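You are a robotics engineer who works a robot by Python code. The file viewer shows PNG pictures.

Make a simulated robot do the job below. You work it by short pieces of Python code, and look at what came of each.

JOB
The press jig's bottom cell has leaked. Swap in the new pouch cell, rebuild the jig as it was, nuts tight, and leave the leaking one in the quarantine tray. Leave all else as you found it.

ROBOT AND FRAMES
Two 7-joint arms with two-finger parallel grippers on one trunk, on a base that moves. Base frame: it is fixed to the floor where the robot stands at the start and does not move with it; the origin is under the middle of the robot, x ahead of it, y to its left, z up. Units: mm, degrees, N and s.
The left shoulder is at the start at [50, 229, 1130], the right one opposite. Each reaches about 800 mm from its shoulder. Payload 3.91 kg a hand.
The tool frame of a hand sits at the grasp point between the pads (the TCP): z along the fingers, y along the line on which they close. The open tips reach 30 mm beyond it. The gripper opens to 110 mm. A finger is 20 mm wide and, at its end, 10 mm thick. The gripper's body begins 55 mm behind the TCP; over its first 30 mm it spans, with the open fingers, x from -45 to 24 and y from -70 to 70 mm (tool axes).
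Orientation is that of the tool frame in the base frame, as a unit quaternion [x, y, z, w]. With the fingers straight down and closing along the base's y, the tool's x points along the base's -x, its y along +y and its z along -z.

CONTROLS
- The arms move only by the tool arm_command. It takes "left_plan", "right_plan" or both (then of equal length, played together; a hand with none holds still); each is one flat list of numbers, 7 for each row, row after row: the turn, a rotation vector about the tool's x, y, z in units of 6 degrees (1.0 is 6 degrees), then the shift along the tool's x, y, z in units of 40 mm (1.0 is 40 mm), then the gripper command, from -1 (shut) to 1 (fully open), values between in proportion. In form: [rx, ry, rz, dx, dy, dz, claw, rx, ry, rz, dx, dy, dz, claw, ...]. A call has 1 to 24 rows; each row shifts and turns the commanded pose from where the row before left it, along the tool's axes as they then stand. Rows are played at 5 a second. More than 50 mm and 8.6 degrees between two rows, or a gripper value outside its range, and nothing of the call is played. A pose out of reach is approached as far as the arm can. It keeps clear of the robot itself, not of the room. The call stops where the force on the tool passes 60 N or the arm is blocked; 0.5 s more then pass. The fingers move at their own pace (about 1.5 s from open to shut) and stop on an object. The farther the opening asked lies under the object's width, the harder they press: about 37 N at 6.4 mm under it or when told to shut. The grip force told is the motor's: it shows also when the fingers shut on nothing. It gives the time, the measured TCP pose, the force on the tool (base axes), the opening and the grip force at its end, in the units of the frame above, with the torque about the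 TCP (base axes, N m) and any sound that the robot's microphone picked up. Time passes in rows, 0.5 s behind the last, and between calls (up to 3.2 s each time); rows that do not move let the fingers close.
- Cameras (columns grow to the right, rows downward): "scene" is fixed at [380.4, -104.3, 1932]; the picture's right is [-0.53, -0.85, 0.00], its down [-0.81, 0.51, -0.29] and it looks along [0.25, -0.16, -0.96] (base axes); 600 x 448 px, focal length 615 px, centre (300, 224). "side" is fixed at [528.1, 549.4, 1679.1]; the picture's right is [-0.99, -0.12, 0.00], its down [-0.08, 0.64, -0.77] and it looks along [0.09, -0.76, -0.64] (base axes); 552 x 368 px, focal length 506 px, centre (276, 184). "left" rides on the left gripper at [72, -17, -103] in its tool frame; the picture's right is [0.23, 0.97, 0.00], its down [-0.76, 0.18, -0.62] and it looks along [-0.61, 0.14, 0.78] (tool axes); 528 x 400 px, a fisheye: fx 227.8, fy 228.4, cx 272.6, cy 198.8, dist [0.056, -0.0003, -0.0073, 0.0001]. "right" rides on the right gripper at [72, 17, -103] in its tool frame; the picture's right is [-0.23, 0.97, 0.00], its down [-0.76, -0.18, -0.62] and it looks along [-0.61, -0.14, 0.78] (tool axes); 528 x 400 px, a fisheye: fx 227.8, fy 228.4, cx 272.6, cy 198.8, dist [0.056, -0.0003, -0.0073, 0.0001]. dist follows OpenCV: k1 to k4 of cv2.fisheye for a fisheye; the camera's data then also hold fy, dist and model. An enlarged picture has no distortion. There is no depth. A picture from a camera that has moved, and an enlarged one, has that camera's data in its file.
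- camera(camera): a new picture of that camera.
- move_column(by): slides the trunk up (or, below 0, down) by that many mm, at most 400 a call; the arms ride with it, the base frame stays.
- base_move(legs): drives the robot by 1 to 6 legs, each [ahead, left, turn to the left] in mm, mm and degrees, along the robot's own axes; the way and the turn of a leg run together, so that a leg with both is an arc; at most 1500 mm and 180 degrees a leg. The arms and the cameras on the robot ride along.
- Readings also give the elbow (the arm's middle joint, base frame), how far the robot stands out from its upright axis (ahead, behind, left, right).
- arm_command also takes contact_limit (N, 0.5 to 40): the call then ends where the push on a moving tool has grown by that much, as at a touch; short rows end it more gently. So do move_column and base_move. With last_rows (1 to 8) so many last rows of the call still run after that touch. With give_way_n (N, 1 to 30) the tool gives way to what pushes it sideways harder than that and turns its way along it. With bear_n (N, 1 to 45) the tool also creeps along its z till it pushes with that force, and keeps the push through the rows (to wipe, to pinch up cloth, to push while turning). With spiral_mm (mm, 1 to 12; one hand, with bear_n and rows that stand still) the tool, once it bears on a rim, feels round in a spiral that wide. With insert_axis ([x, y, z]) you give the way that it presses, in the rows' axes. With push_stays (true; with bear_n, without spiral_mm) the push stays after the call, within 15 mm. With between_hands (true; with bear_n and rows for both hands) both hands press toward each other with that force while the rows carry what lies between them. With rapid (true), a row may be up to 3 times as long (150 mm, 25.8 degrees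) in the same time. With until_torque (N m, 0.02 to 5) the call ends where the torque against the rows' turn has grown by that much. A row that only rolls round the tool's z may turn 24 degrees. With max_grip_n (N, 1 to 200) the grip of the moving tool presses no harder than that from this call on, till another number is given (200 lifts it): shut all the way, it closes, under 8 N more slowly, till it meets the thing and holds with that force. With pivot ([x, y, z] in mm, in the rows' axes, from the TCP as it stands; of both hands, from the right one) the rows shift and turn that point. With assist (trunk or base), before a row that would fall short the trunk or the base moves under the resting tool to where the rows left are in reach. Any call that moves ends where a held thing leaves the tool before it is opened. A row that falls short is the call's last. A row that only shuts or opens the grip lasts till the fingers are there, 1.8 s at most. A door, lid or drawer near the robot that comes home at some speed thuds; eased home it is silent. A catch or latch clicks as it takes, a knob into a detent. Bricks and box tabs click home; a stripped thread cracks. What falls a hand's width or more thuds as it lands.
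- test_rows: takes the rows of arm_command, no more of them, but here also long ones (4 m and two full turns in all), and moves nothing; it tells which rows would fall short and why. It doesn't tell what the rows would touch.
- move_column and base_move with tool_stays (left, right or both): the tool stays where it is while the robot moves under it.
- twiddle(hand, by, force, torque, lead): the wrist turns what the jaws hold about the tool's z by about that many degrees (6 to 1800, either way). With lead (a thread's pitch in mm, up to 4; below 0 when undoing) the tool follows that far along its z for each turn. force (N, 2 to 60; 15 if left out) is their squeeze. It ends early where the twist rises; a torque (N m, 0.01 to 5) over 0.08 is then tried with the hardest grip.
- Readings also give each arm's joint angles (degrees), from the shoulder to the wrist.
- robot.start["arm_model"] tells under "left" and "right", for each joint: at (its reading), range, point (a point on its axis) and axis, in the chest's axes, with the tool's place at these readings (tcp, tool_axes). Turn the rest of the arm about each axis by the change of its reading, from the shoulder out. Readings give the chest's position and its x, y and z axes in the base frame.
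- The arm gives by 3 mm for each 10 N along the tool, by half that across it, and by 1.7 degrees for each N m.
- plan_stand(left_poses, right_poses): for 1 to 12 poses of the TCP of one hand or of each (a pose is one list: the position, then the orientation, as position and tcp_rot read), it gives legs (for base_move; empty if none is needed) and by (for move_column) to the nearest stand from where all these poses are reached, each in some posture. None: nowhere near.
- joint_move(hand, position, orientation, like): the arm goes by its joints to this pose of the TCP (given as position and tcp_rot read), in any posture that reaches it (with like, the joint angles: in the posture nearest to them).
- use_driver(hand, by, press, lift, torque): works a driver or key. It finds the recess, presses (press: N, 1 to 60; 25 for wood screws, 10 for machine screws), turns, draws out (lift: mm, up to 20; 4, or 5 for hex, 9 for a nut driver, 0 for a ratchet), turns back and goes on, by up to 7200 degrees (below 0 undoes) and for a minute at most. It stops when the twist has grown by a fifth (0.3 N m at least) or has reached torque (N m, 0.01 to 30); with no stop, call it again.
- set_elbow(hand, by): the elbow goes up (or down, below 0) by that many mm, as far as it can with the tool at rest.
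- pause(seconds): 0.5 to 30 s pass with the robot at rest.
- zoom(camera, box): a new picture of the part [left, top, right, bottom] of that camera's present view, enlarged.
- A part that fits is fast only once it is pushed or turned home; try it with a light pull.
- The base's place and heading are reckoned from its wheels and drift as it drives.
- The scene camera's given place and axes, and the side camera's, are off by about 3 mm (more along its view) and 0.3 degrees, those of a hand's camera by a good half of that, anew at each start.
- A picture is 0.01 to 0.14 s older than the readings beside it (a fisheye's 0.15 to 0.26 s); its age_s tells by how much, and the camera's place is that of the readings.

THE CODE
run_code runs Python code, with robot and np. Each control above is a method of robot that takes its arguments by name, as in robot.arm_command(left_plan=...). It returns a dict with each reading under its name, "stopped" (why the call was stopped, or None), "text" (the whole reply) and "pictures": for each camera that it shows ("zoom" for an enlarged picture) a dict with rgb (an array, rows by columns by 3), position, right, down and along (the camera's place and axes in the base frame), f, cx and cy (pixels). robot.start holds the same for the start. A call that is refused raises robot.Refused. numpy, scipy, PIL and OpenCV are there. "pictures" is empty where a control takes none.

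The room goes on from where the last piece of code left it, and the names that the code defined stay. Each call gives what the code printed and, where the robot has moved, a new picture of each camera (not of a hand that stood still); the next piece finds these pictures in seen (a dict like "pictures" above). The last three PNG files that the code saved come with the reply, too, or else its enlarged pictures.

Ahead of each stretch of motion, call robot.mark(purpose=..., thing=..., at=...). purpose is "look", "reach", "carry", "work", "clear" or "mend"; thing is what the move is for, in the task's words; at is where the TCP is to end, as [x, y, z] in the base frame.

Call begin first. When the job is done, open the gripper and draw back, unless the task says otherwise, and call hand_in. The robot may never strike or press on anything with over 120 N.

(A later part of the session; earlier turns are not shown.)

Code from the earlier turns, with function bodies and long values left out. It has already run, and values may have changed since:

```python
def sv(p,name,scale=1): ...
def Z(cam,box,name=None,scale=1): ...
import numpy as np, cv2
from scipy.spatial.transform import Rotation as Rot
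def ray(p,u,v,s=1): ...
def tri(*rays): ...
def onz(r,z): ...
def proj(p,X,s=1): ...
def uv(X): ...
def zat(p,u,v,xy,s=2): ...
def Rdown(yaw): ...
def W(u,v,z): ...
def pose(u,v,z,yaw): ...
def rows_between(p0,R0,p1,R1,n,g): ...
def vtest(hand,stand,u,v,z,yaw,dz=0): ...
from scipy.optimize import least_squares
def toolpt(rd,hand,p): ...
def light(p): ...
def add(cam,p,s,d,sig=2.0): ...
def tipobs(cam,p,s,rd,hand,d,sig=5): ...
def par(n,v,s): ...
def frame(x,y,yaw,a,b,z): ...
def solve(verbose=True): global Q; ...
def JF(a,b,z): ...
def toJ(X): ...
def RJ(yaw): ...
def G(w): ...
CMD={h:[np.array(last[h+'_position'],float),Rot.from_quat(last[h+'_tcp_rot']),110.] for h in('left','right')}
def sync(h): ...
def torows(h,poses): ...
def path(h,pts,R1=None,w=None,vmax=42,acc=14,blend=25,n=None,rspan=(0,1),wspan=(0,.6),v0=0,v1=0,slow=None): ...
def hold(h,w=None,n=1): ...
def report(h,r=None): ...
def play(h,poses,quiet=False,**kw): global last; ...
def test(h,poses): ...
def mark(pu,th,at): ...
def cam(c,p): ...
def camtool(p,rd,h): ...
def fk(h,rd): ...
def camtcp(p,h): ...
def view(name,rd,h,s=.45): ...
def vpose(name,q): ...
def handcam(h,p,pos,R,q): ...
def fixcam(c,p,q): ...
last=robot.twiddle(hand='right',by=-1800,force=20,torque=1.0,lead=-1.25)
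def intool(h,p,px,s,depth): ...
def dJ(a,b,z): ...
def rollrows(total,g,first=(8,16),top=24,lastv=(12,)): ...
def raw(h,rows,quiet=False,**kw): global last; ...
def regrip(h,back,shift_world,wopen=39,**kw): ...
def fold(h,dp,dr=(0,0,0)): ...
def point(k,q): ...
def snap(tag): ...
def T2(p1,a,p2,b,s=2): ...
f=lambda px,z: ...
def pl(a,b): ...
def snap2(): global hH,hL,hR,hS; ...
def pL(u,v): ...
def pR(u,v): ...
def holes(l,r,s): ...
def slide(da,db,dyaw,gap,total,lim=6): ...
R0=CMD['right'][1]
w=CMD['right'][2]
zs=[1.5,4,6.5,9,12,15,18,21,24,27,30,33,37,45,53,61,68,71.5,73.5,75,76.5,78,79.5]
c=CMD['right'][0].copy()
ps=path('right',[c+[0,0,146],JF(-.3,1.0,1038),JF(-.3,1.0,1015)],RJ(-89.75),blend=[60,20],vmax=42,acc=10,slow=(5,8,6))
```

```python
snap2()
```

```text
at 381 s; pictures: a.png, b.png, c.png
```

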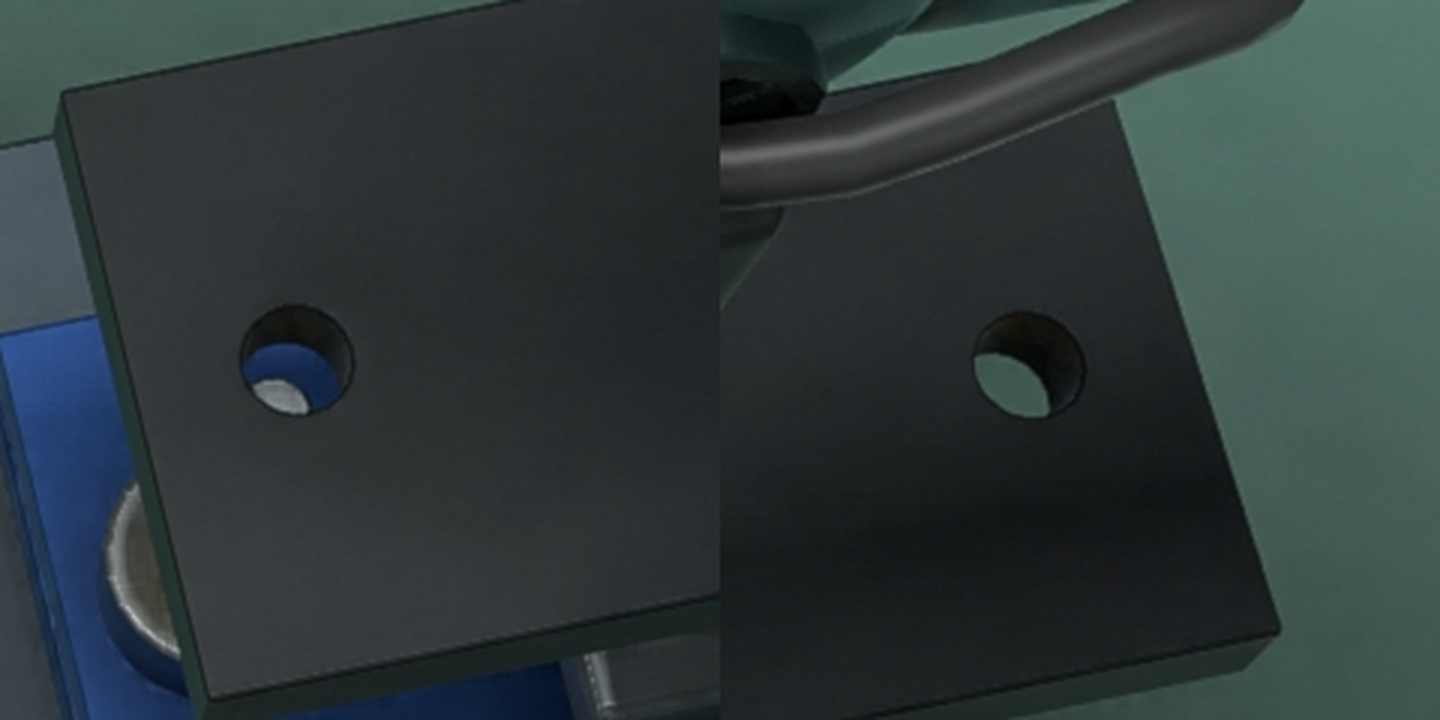

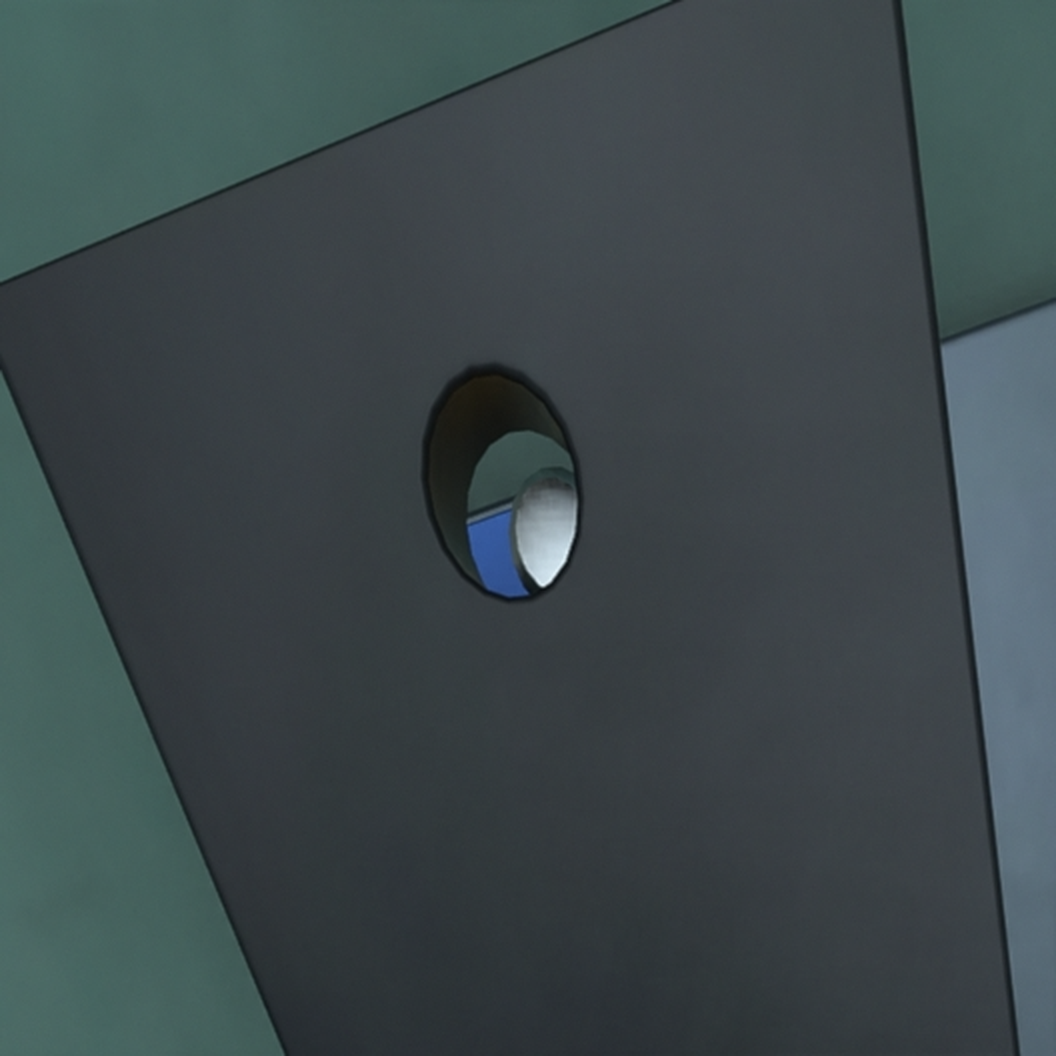

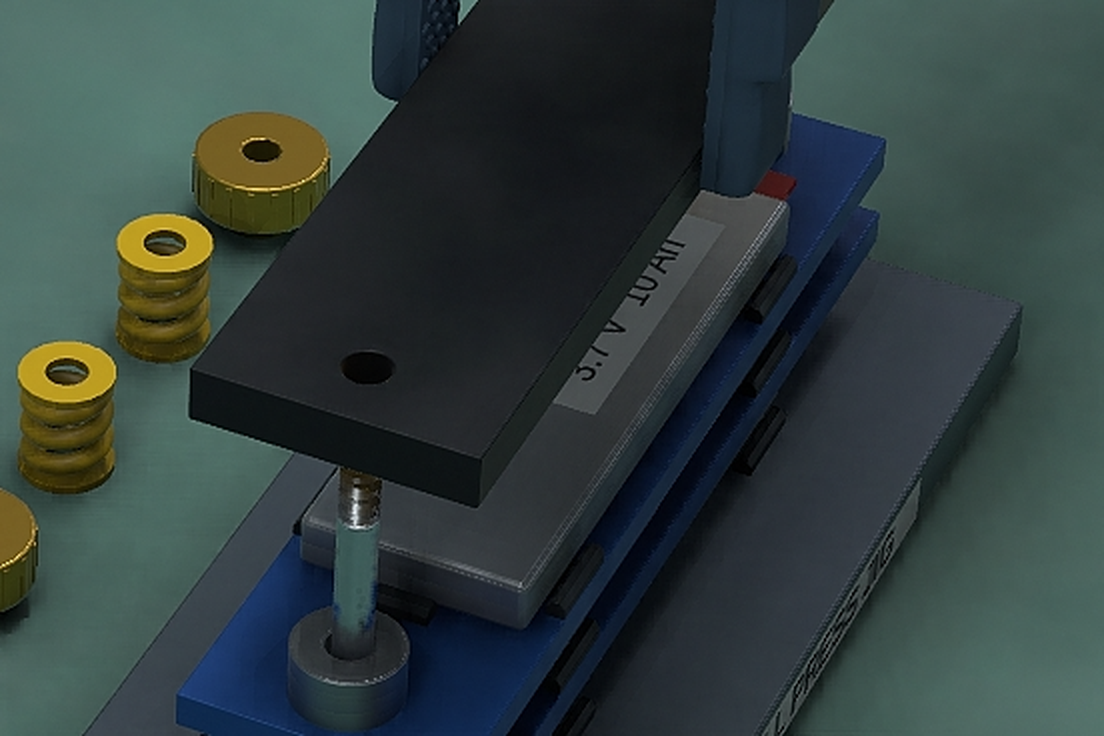

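```python
cH,yH=holes((297,360),(1029,364),(368,367))
```

```text
L [  0.12  99.45 993.74] R [   0.1  -100.65  993.74] centre [  0.11  -0.6  993.74] yaw -0.01 err 0.06
at 381 s; pictures: none, as the robot has not moved
```

```python
c=CMD['right'][0].copy();R0=CMD['right'][1];w=CMD['right'][2]
zs=[1.5,3.5,5.5,8,11,14,17,20,23,26,30,34,40,46,50,52.5,54,55.5,57,58.5]
play('right',[(c+dJ(0,.65,-z),R0,w) for z in zs],contact_limit=9)
zZ=Z('side',[275,150,367,211],'a.png',2)
```

```text
[right t=386.2] J=[  0.7   0.9 960.7] meas-cmd=[ 1.  -0.7  4.2] drot=[-0.23 -0.12 -0.17] F=[-1.2  0.3 -2.3] T=[0.02 0.03 0.04] w=57.6 gf=36.9 stop=stopped in row 20 (right hand): the force on the tool changed by as much as was asked; the commanded pose now lies on the row's line, as far along as the tool got
    right joints allow a turn about the tool's z of: [170.0, -170.0] | stopped in row 20 (right hand): the force on the tool changed by as much as was asked; the commanded pose now lies on the row's line, as far along as the tool got
at 386 s; pictures: scene, right, side, a.png
```

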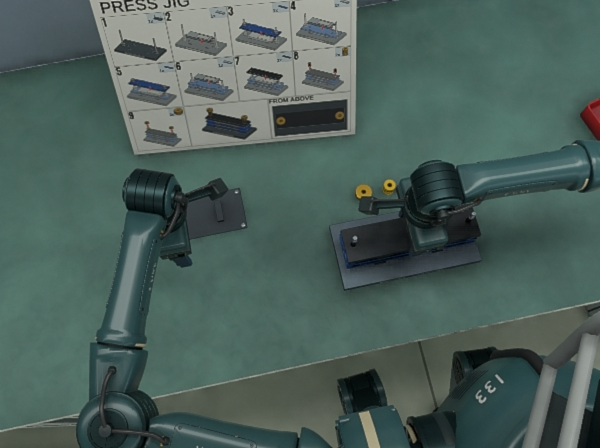

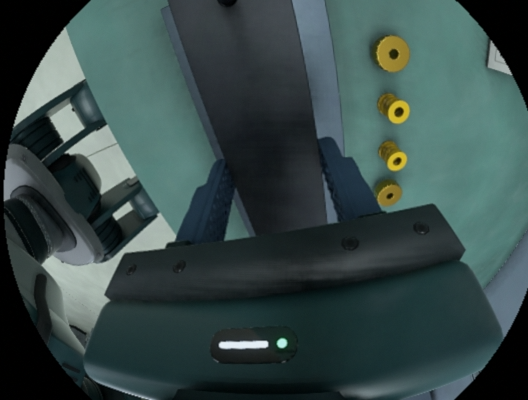

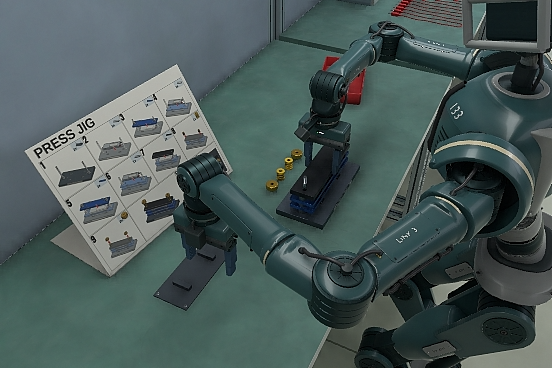

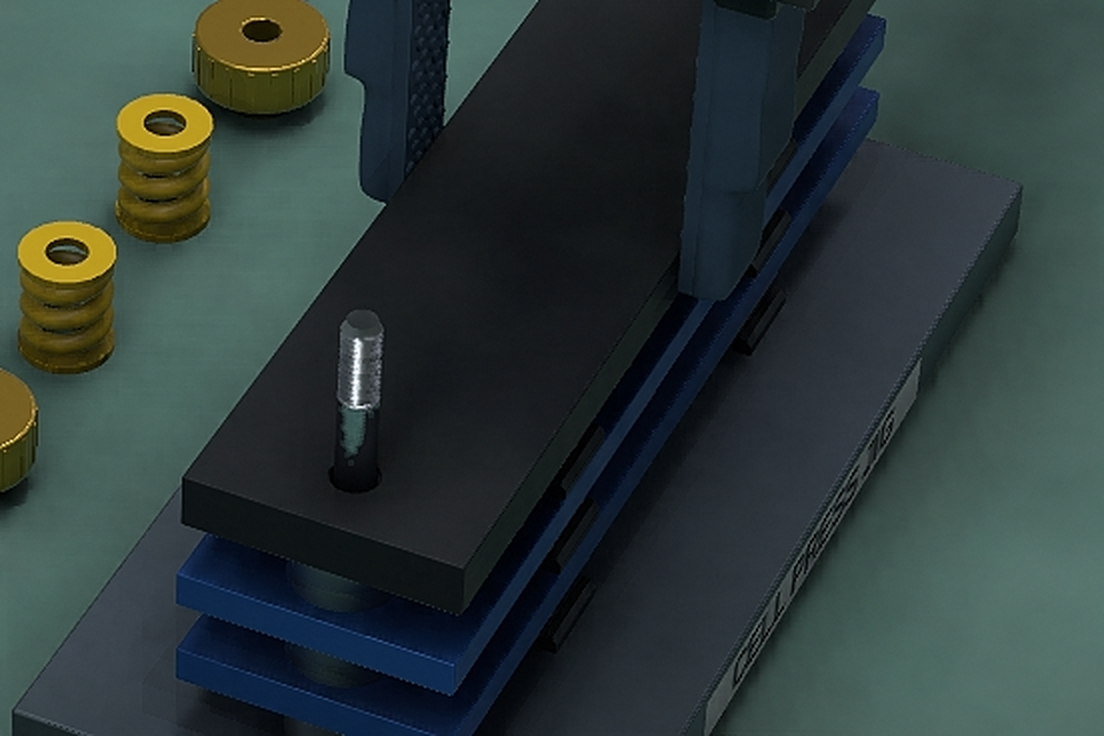

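```python
CMD['right'][0][2]=960.6;fold('right',(.4,-.5,0),(-.2,-.1,-.15))
ps=hold('right',74,1);CMD['right'][2]=74
c=CMD['right'][0].copy()
ps+=path('right',[[c[0],c[1],1005],JF(110.3,-48.4,1005),JF(110.3,-48.4,896)],RJ(-90),w=36,blend=[22,40],vmax=42,acc=12,slow=(0,25,14),wspan=(.35,.7))
ps+=[(ps[-1][0],ps[-1][1],0)]*2
print(len(ps),[(toJ(p[0]).round().tolist(),round(p[2])) for p in ps])
mark('reach','right spring',ps[-1][0])
play('right',ps,max_grip_n=14)
zs1=Z('right',[205,100,345,210],'a.png',2)
```

```text
17 [([0.0, 1.0, 961.0], 74), ([0.0, 1.0, 967.0], 74), ([0.0, 1.0, 984.0], 74), ([5.0, -1.0, 1000.0], 74), ([21.0, -8.0, 1005.0], 74), ([46.0, -19.0, 1005.0], 73), ([72.0, -31.0, 1005.0], 65), ([90.0, -39.0, 1002.0], 58), ([103.0, -45.0, 993.0], 50), ([109.0, -48.0, 978.0], 42), ([110.0, -48.0, 956.0], 36), ([110.0, -48.0, 931.0], 36), ([110.0, -48.0, 915.0], 36), ([110.0, -48.0, 902.0], 36), ([110.0, -48.0, 896.0], 36), ([110.0, -48.0, 896.0], 0), ([110.0, -48.0, 896.0], 0)]
[right t=392.0] J=[110.9 -48.2 894.4] meas-cmd=[ 0.6  0.2 -1.6] drot=[0.32 0.06 0.24] F=[ 0.   0.  -0.7] T=[ 0.02 -0.02  0.  ] w=20.2 gf=11.1 stop=None
    right joints allow a turn about the tool's z of: [200.0, -140.0]
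at 392 s; pictures: scene, right, side, a.png
```

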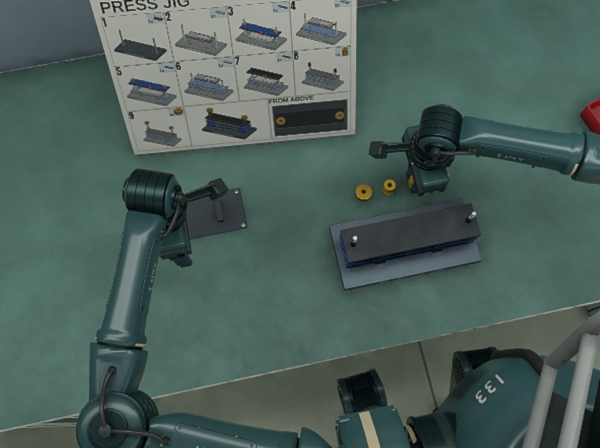

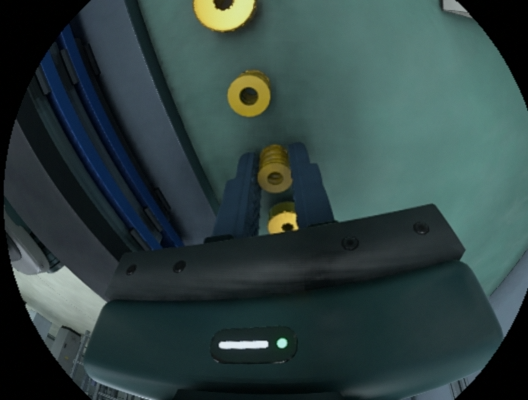

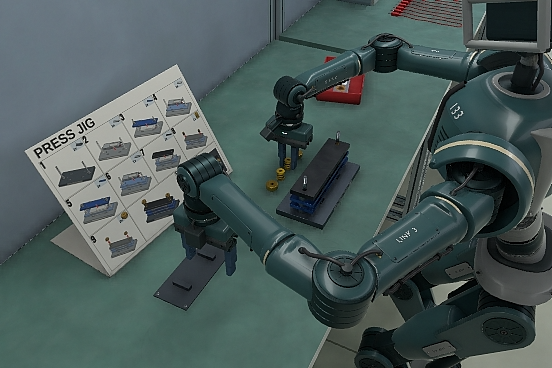

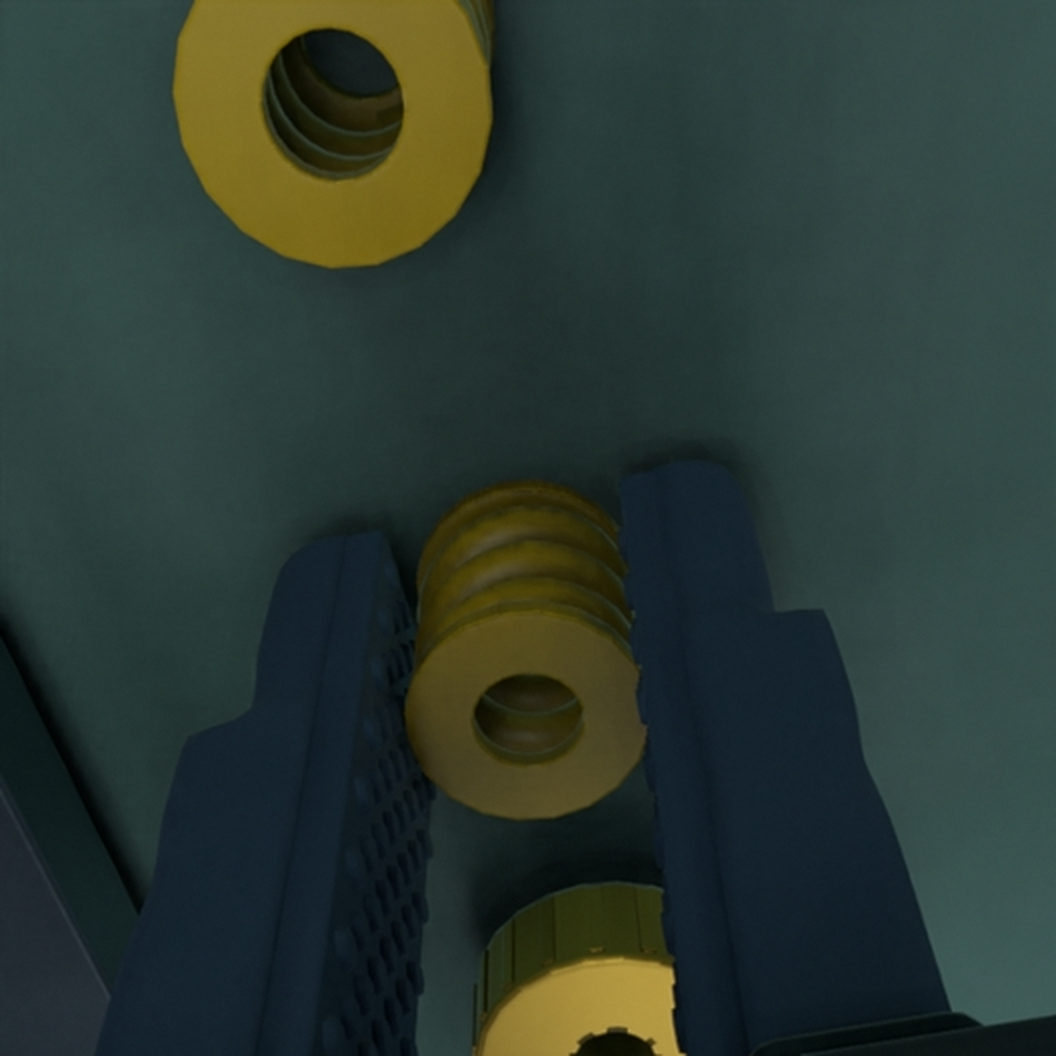

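```python
sp=intool('right',zs1,(528,718),2,9.7);print(sp)
fold('right',(.2,0,-.8),(.15,0,.1))
c=CMD['right'][0].copy()
ps=path('right',[c+[0,0,140],JF(-sp[1],-100-sp[0],1036),JF(-sp[1],-100-sp[0],1017.5)],RJ(-90),blend=[45,16],vmax=42,acc=11,slow=(4,7,6))
print([toJ(p[0]).round().tolist() for p in ps])
mark('carry','right spring',JF(0,-100,975))
play('right',ps)
```

```text
[-0.15  0.19  9.7 ]
[[110.0, -48.0, 900.0], [110.0, -48.0, 913.0], [110.0, -48.0, 937.0], [110.0, -48.0, 969.0], [110.0, -48.0, 995.0], [107.0, -50.0, 1013.0], [98.0, -54.0, 1026.0], [84.0, -61.0, 1034.0], [66.0, -69.0, 1036.0], [39.0, -82.0, 1036.0], [15.0, -93.0, 1036.0], [2.0, -99.0, 1030.0], [-0.0, -100.0, 1022.0], [-0.0, -100.0, 1018.0]]
[right t=395.3] J=[   0.5  -99.5 1016.4] meas-cmd=[ 0.7  0.3 -1.1] drot=[-0.03  0.16 -0.01] F=[-0.4 -0.9 -0.8] T=[-0.04 -0.    0.02] w=20.2 gf=10.5 stop=None
    right joints allow a turn about the tool's z of: [180.0, -160.0]
at 395 s; pictures: scene, right, side
```

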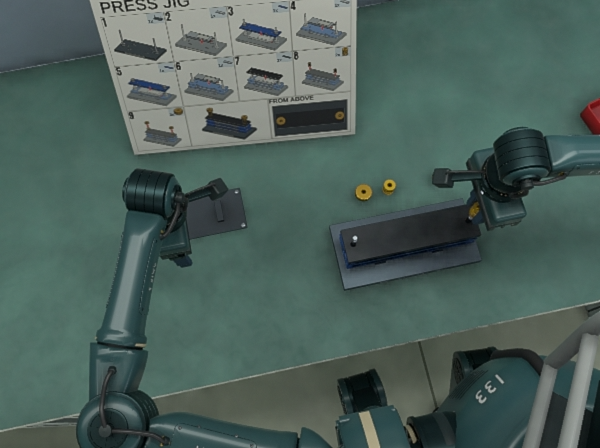

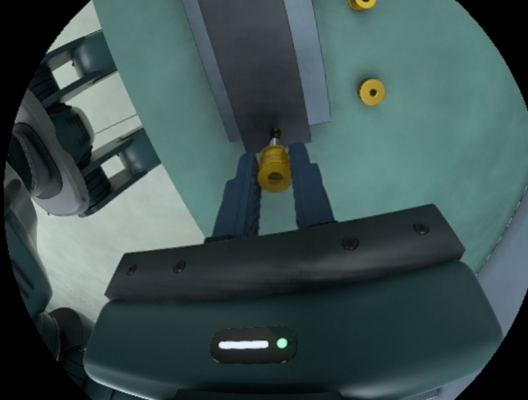

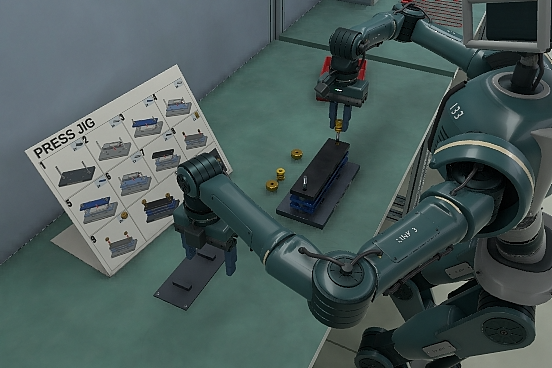

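```python
rdh=last
h1=Z('right',[205,90,345,200],'a.png',2)
h2=Z('side',[315,115,361,146],'b.png',2)
h3=Z('scene',[450,185,505,226],'c.png',2)
```

```text
at 395 s; pictures: a.png, b.png, c.png
```

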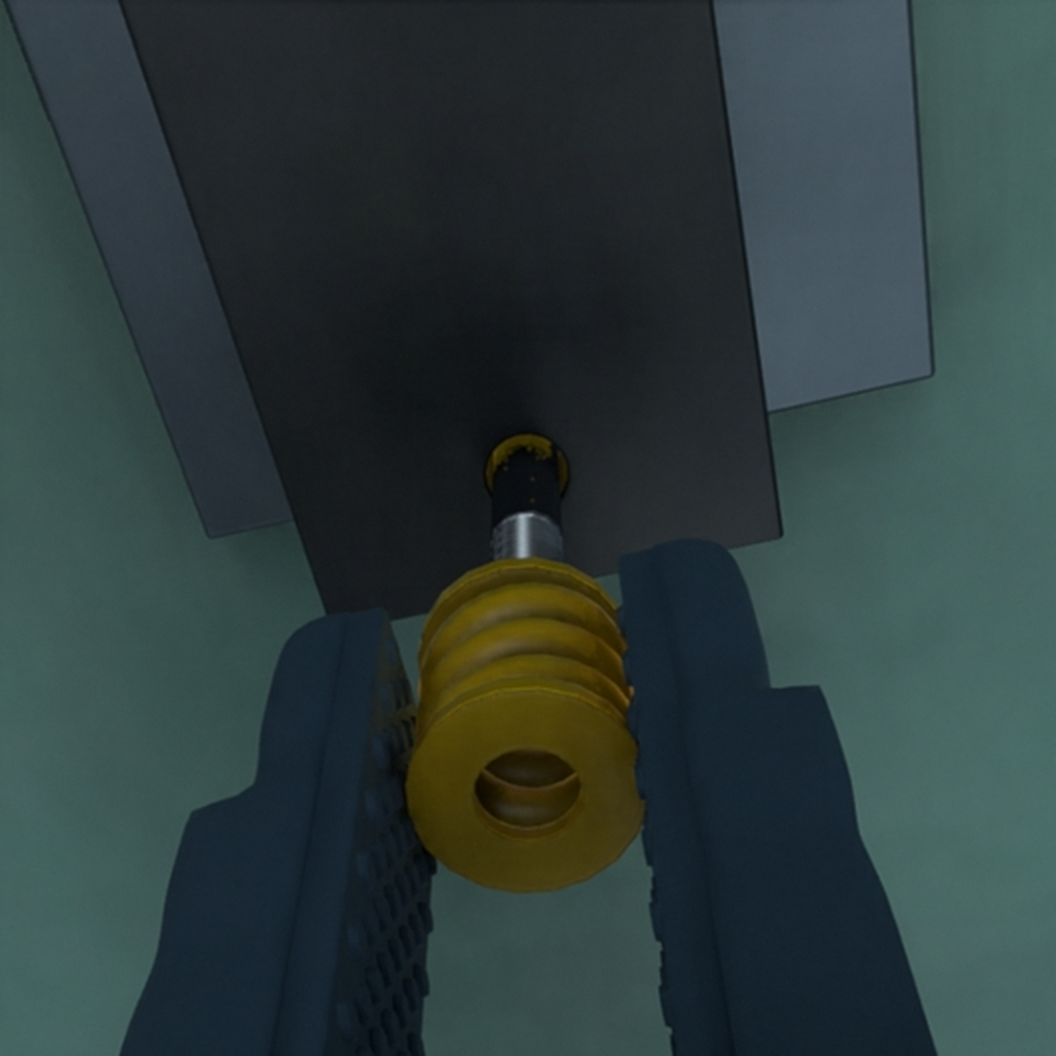

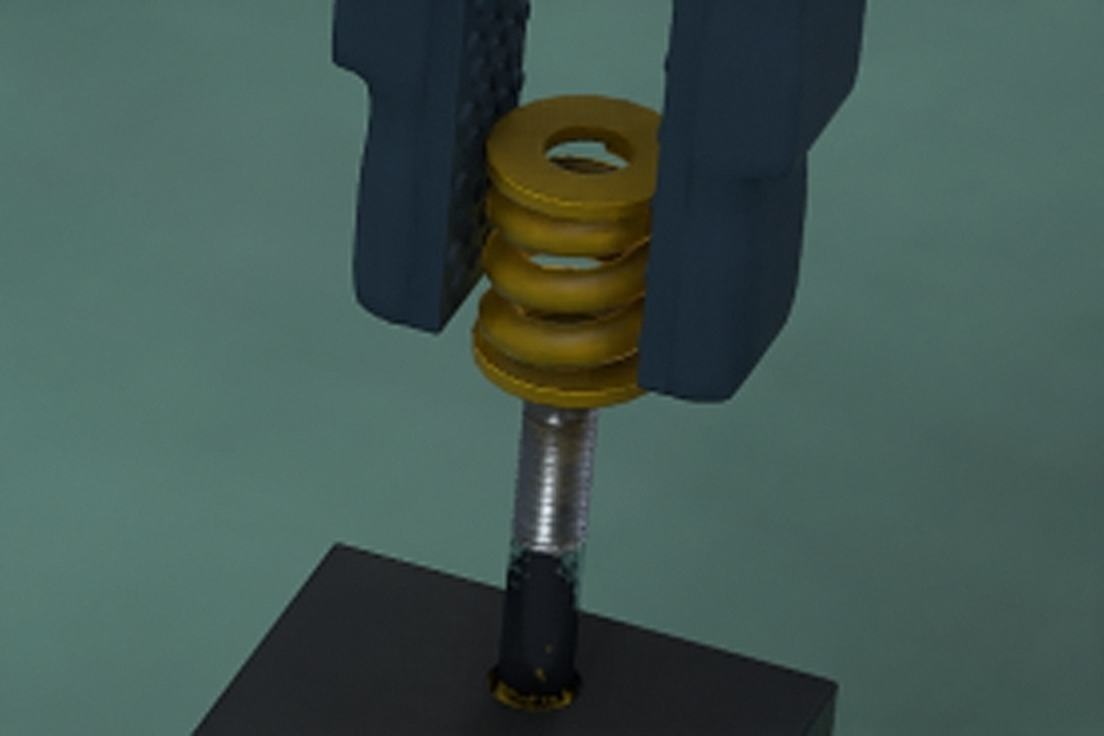

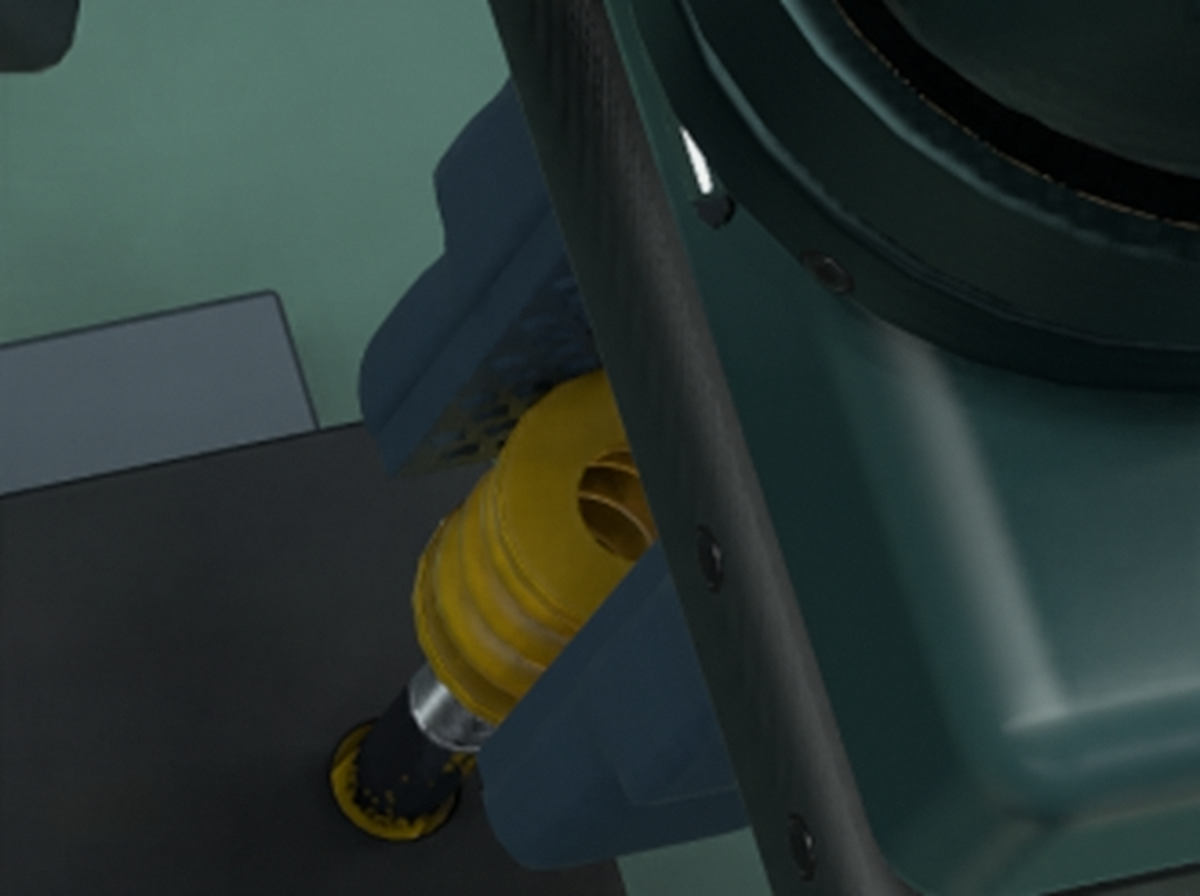

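```python
def toolpose(h,pic,obs,rd,s=2):
    p0=np.array(rd[h+'_position']);R0=Rot.from_quat(rd[h+'_tcp_rot'])
    def res(x):
        c=handcam(h,pic,p0+x[:3],Rot.from_rotvec(x[3:],degrees=True)*R0,Q)
        return np.r_[x[:3]/.8,x[3:]/.08,np.concatenate([(proj(c,point(k,Q),s)-px)/2 for k,px in obs.items()])]
    x=least_squares(res,np.zeros(6)).x
    return p0+x[:3],Rot.from_rotvec(x[3:],degrees=True)*R0
print(T2(h3,(634,505),h2,(588,150)))
p,R=toolpose('right',h1,{'baseNR':(207,538),'baseFR':(934,375)},rdh)
print(toJ(p),toJ(p+R.apply(sp)),toJ(point('rodR',Q)))
```

```text
(array([  -0.18, -100.05, 1006.41]), np.float64(0.05))
[  -0.22 -100.16 1016.54] [  -0.06 -100.31 1006.84] [  0.01 -99.92 977.23]
at 395 s; pictures: none, as the robot has not moved
```

```python
c=CMD['right'][0].copy();R0=CMD['right'][1];w=CMD['right'][2]
zs=[1.5,3.5,5.5,8,11,14,17,20,23,26,30,34,37.5,40,41.5,43,44.5,46]
play('right',[(c+dJ(.05,.25,-z),R0,w) for z in zs],contact_limit=5)
```

```text
[right t=398.1] J=[ -0.1 -98.6 994. ] meas-cmd=[ 0.   1.  22.5] drot=[ 0.04  0.25 -0.01] F=[ 0.5 -0.2  0.2] T=[-0.02 -0.01 -0.01] w=20.2 gf=11.1 stop=stopped in row 11 (right hand): the force on the tool changed by as much as was asked; the commanded pose now lies on the row's line, as far along as the tool got
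    right joints allow a turn about the tool's z of: [180.0, -160.0] | stopped in row 11 (right hand): the force on the tool changed by as much as was asked; the commanded pose now lies on the row's line, as far along as the tool got
at 398 s; pictures: scene, right, side
```

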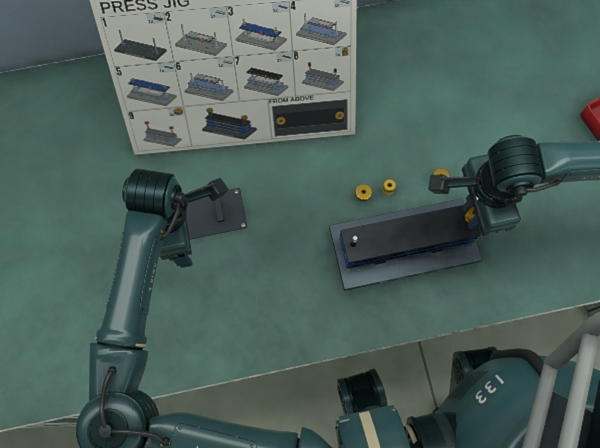

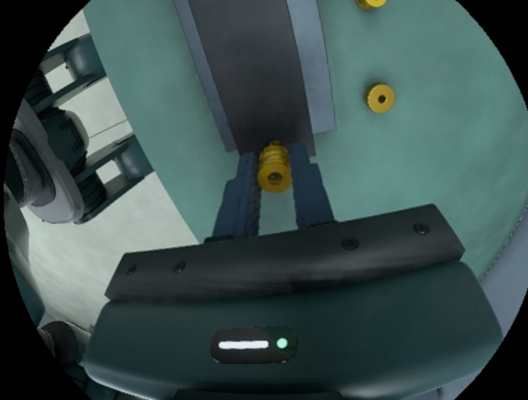

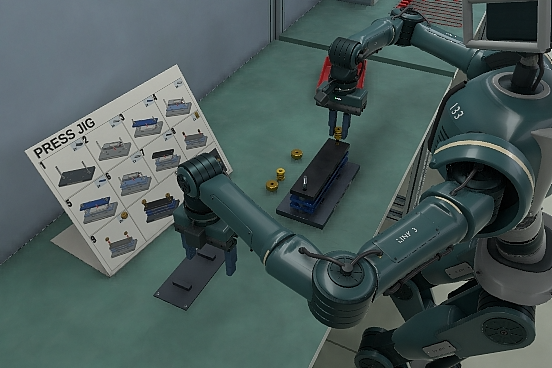

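```python
rdh=last
h1=Z('right',[205,90,345,200],'a.png',2)
h2=Z('side',[315,120,361,151],'b.png',2)
h3=Z('scene',[445,190,500,231],'c.png',2)
```

```text
at 398 s; pictures: a.png, b.png, c.png
```

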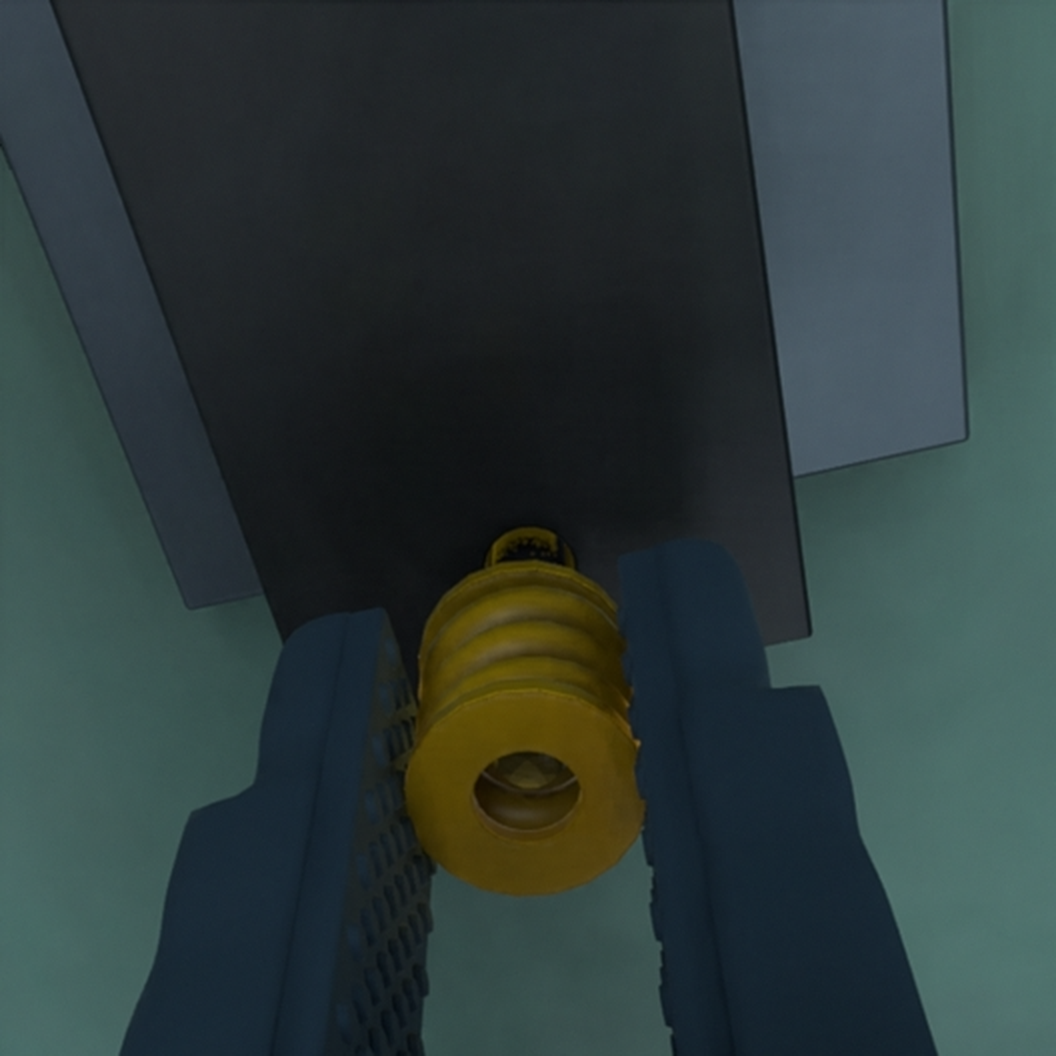

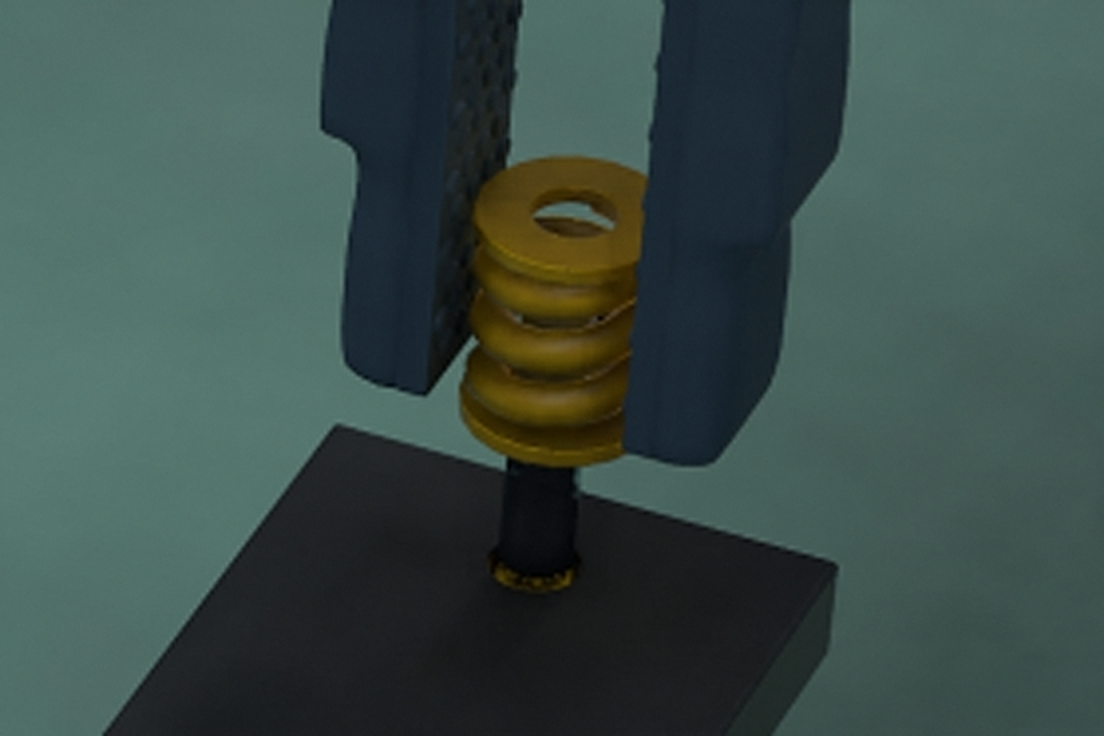

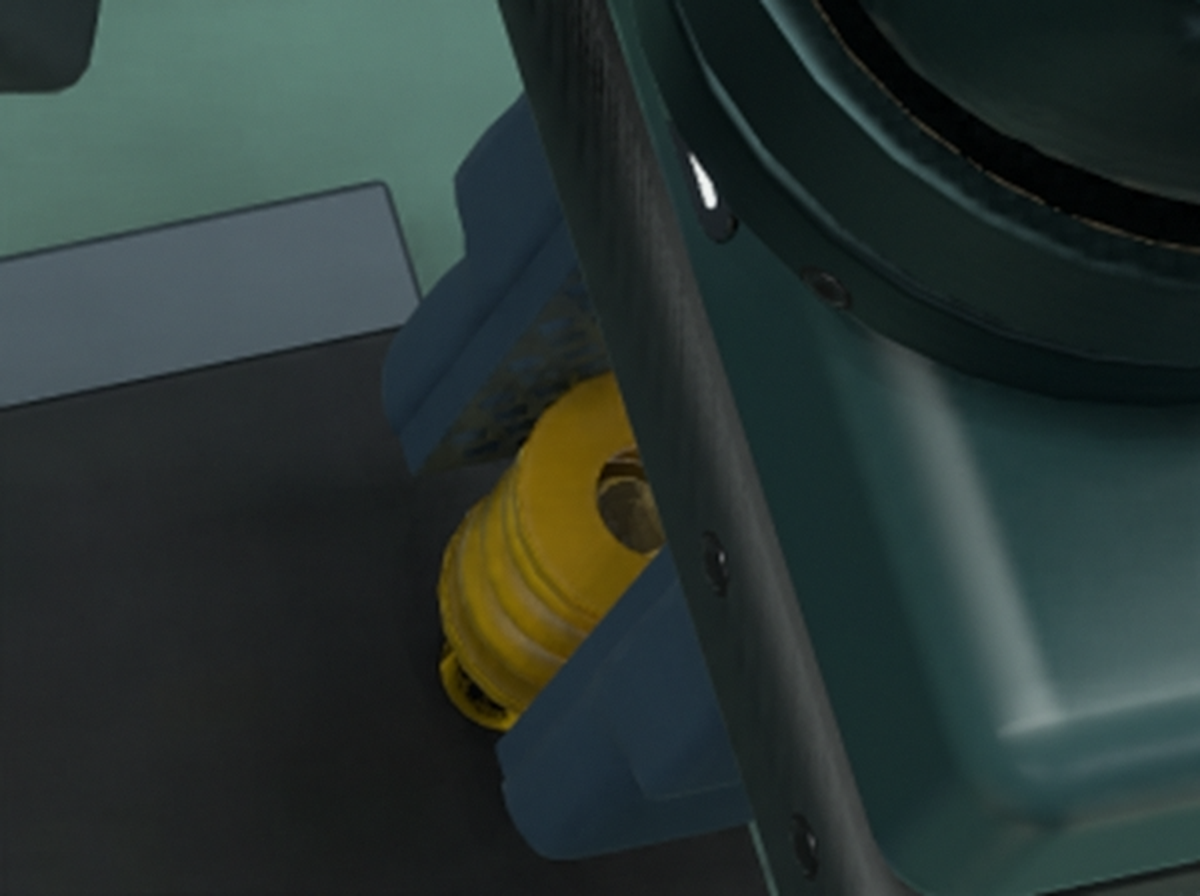

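```python
print(T2(h3,(653,501),h2,(574,212)))
p,R=toolpose('right',h1,{'baseNR':(188,610),'baseFR':(969,438)},rdh)
print(toJ(p),toJ(p+R.apply(sp+[-.15,0,0])),toJ(point('rodR',Q)))
```

```text
(array([ -0.96, -98.88, 985.12]), np.float64(0.07))
[ -0.27 -98.96 993.74] [ -0.12 -99.24 984.04] [  0.01 -99.92 977.23]
at 398 s; pictures: none, as the robot has not moved
```

```python
CMD['right'][0][2]=994.6
c=CMD['right'][0].copy()
zs=[-.4,.6,2,4,6.5,9.5,12.5,15.5,17.5,19,20.5,22,23.5]
mark('mend','right spring',JF(0,-100,975))
play('right',[(c+dJ(.2,-.95,-z),R0,w) for z in zs],contact_limit=5)
```

```text
[right t=399.6] J=[  0.1 -98.8 994.6] meas-cmd=[ 0.   1.7 23.5] drot=[0.23 0.12 0.15] F=[-0.3  0.8  0.4] T=[-0.01 -0.01  0.  ] w=20.2 gf=11.0 stop=stopped in row 5 (right hand): the force on the tool changed by as much as was asked; the commanded pose now lies on the row's line, as far along as the tool got
    right joints allow a turn about the tool's z of: [180.0, -160.0] | stopped in row 5 (right hand): the force on the tool changed by as much as was asked; the commanded pose now lies on the row's line, as far along as the tool got
at 400 s; pictures: scene, side
```

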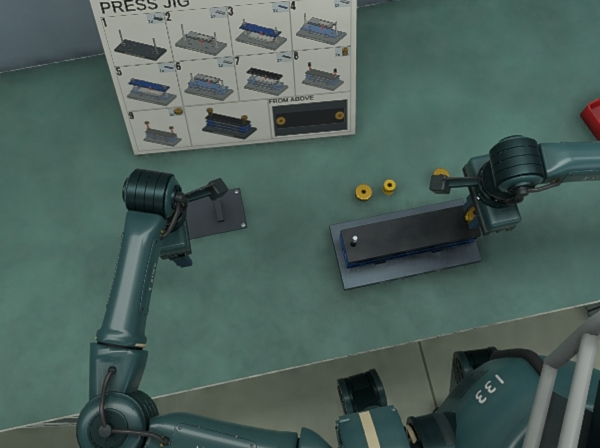

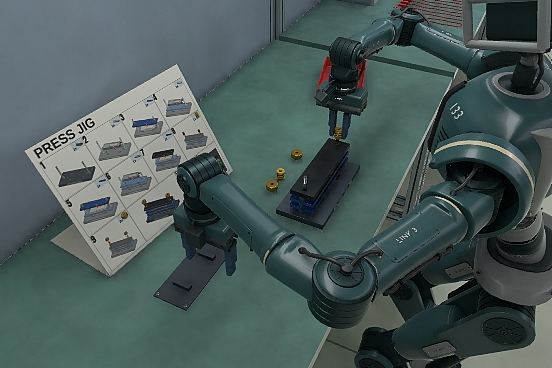

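```python
rdh=last
h1=Z('right',[205,90,345,200],'a.png',2)
h2=Z('side',[315,120,361,151],'b.png',2)
h3=Z('scene',[445,190,500,231],'c.png',2)
```

```text
at 400 s; pictures: a.png, b.png, c.png
```

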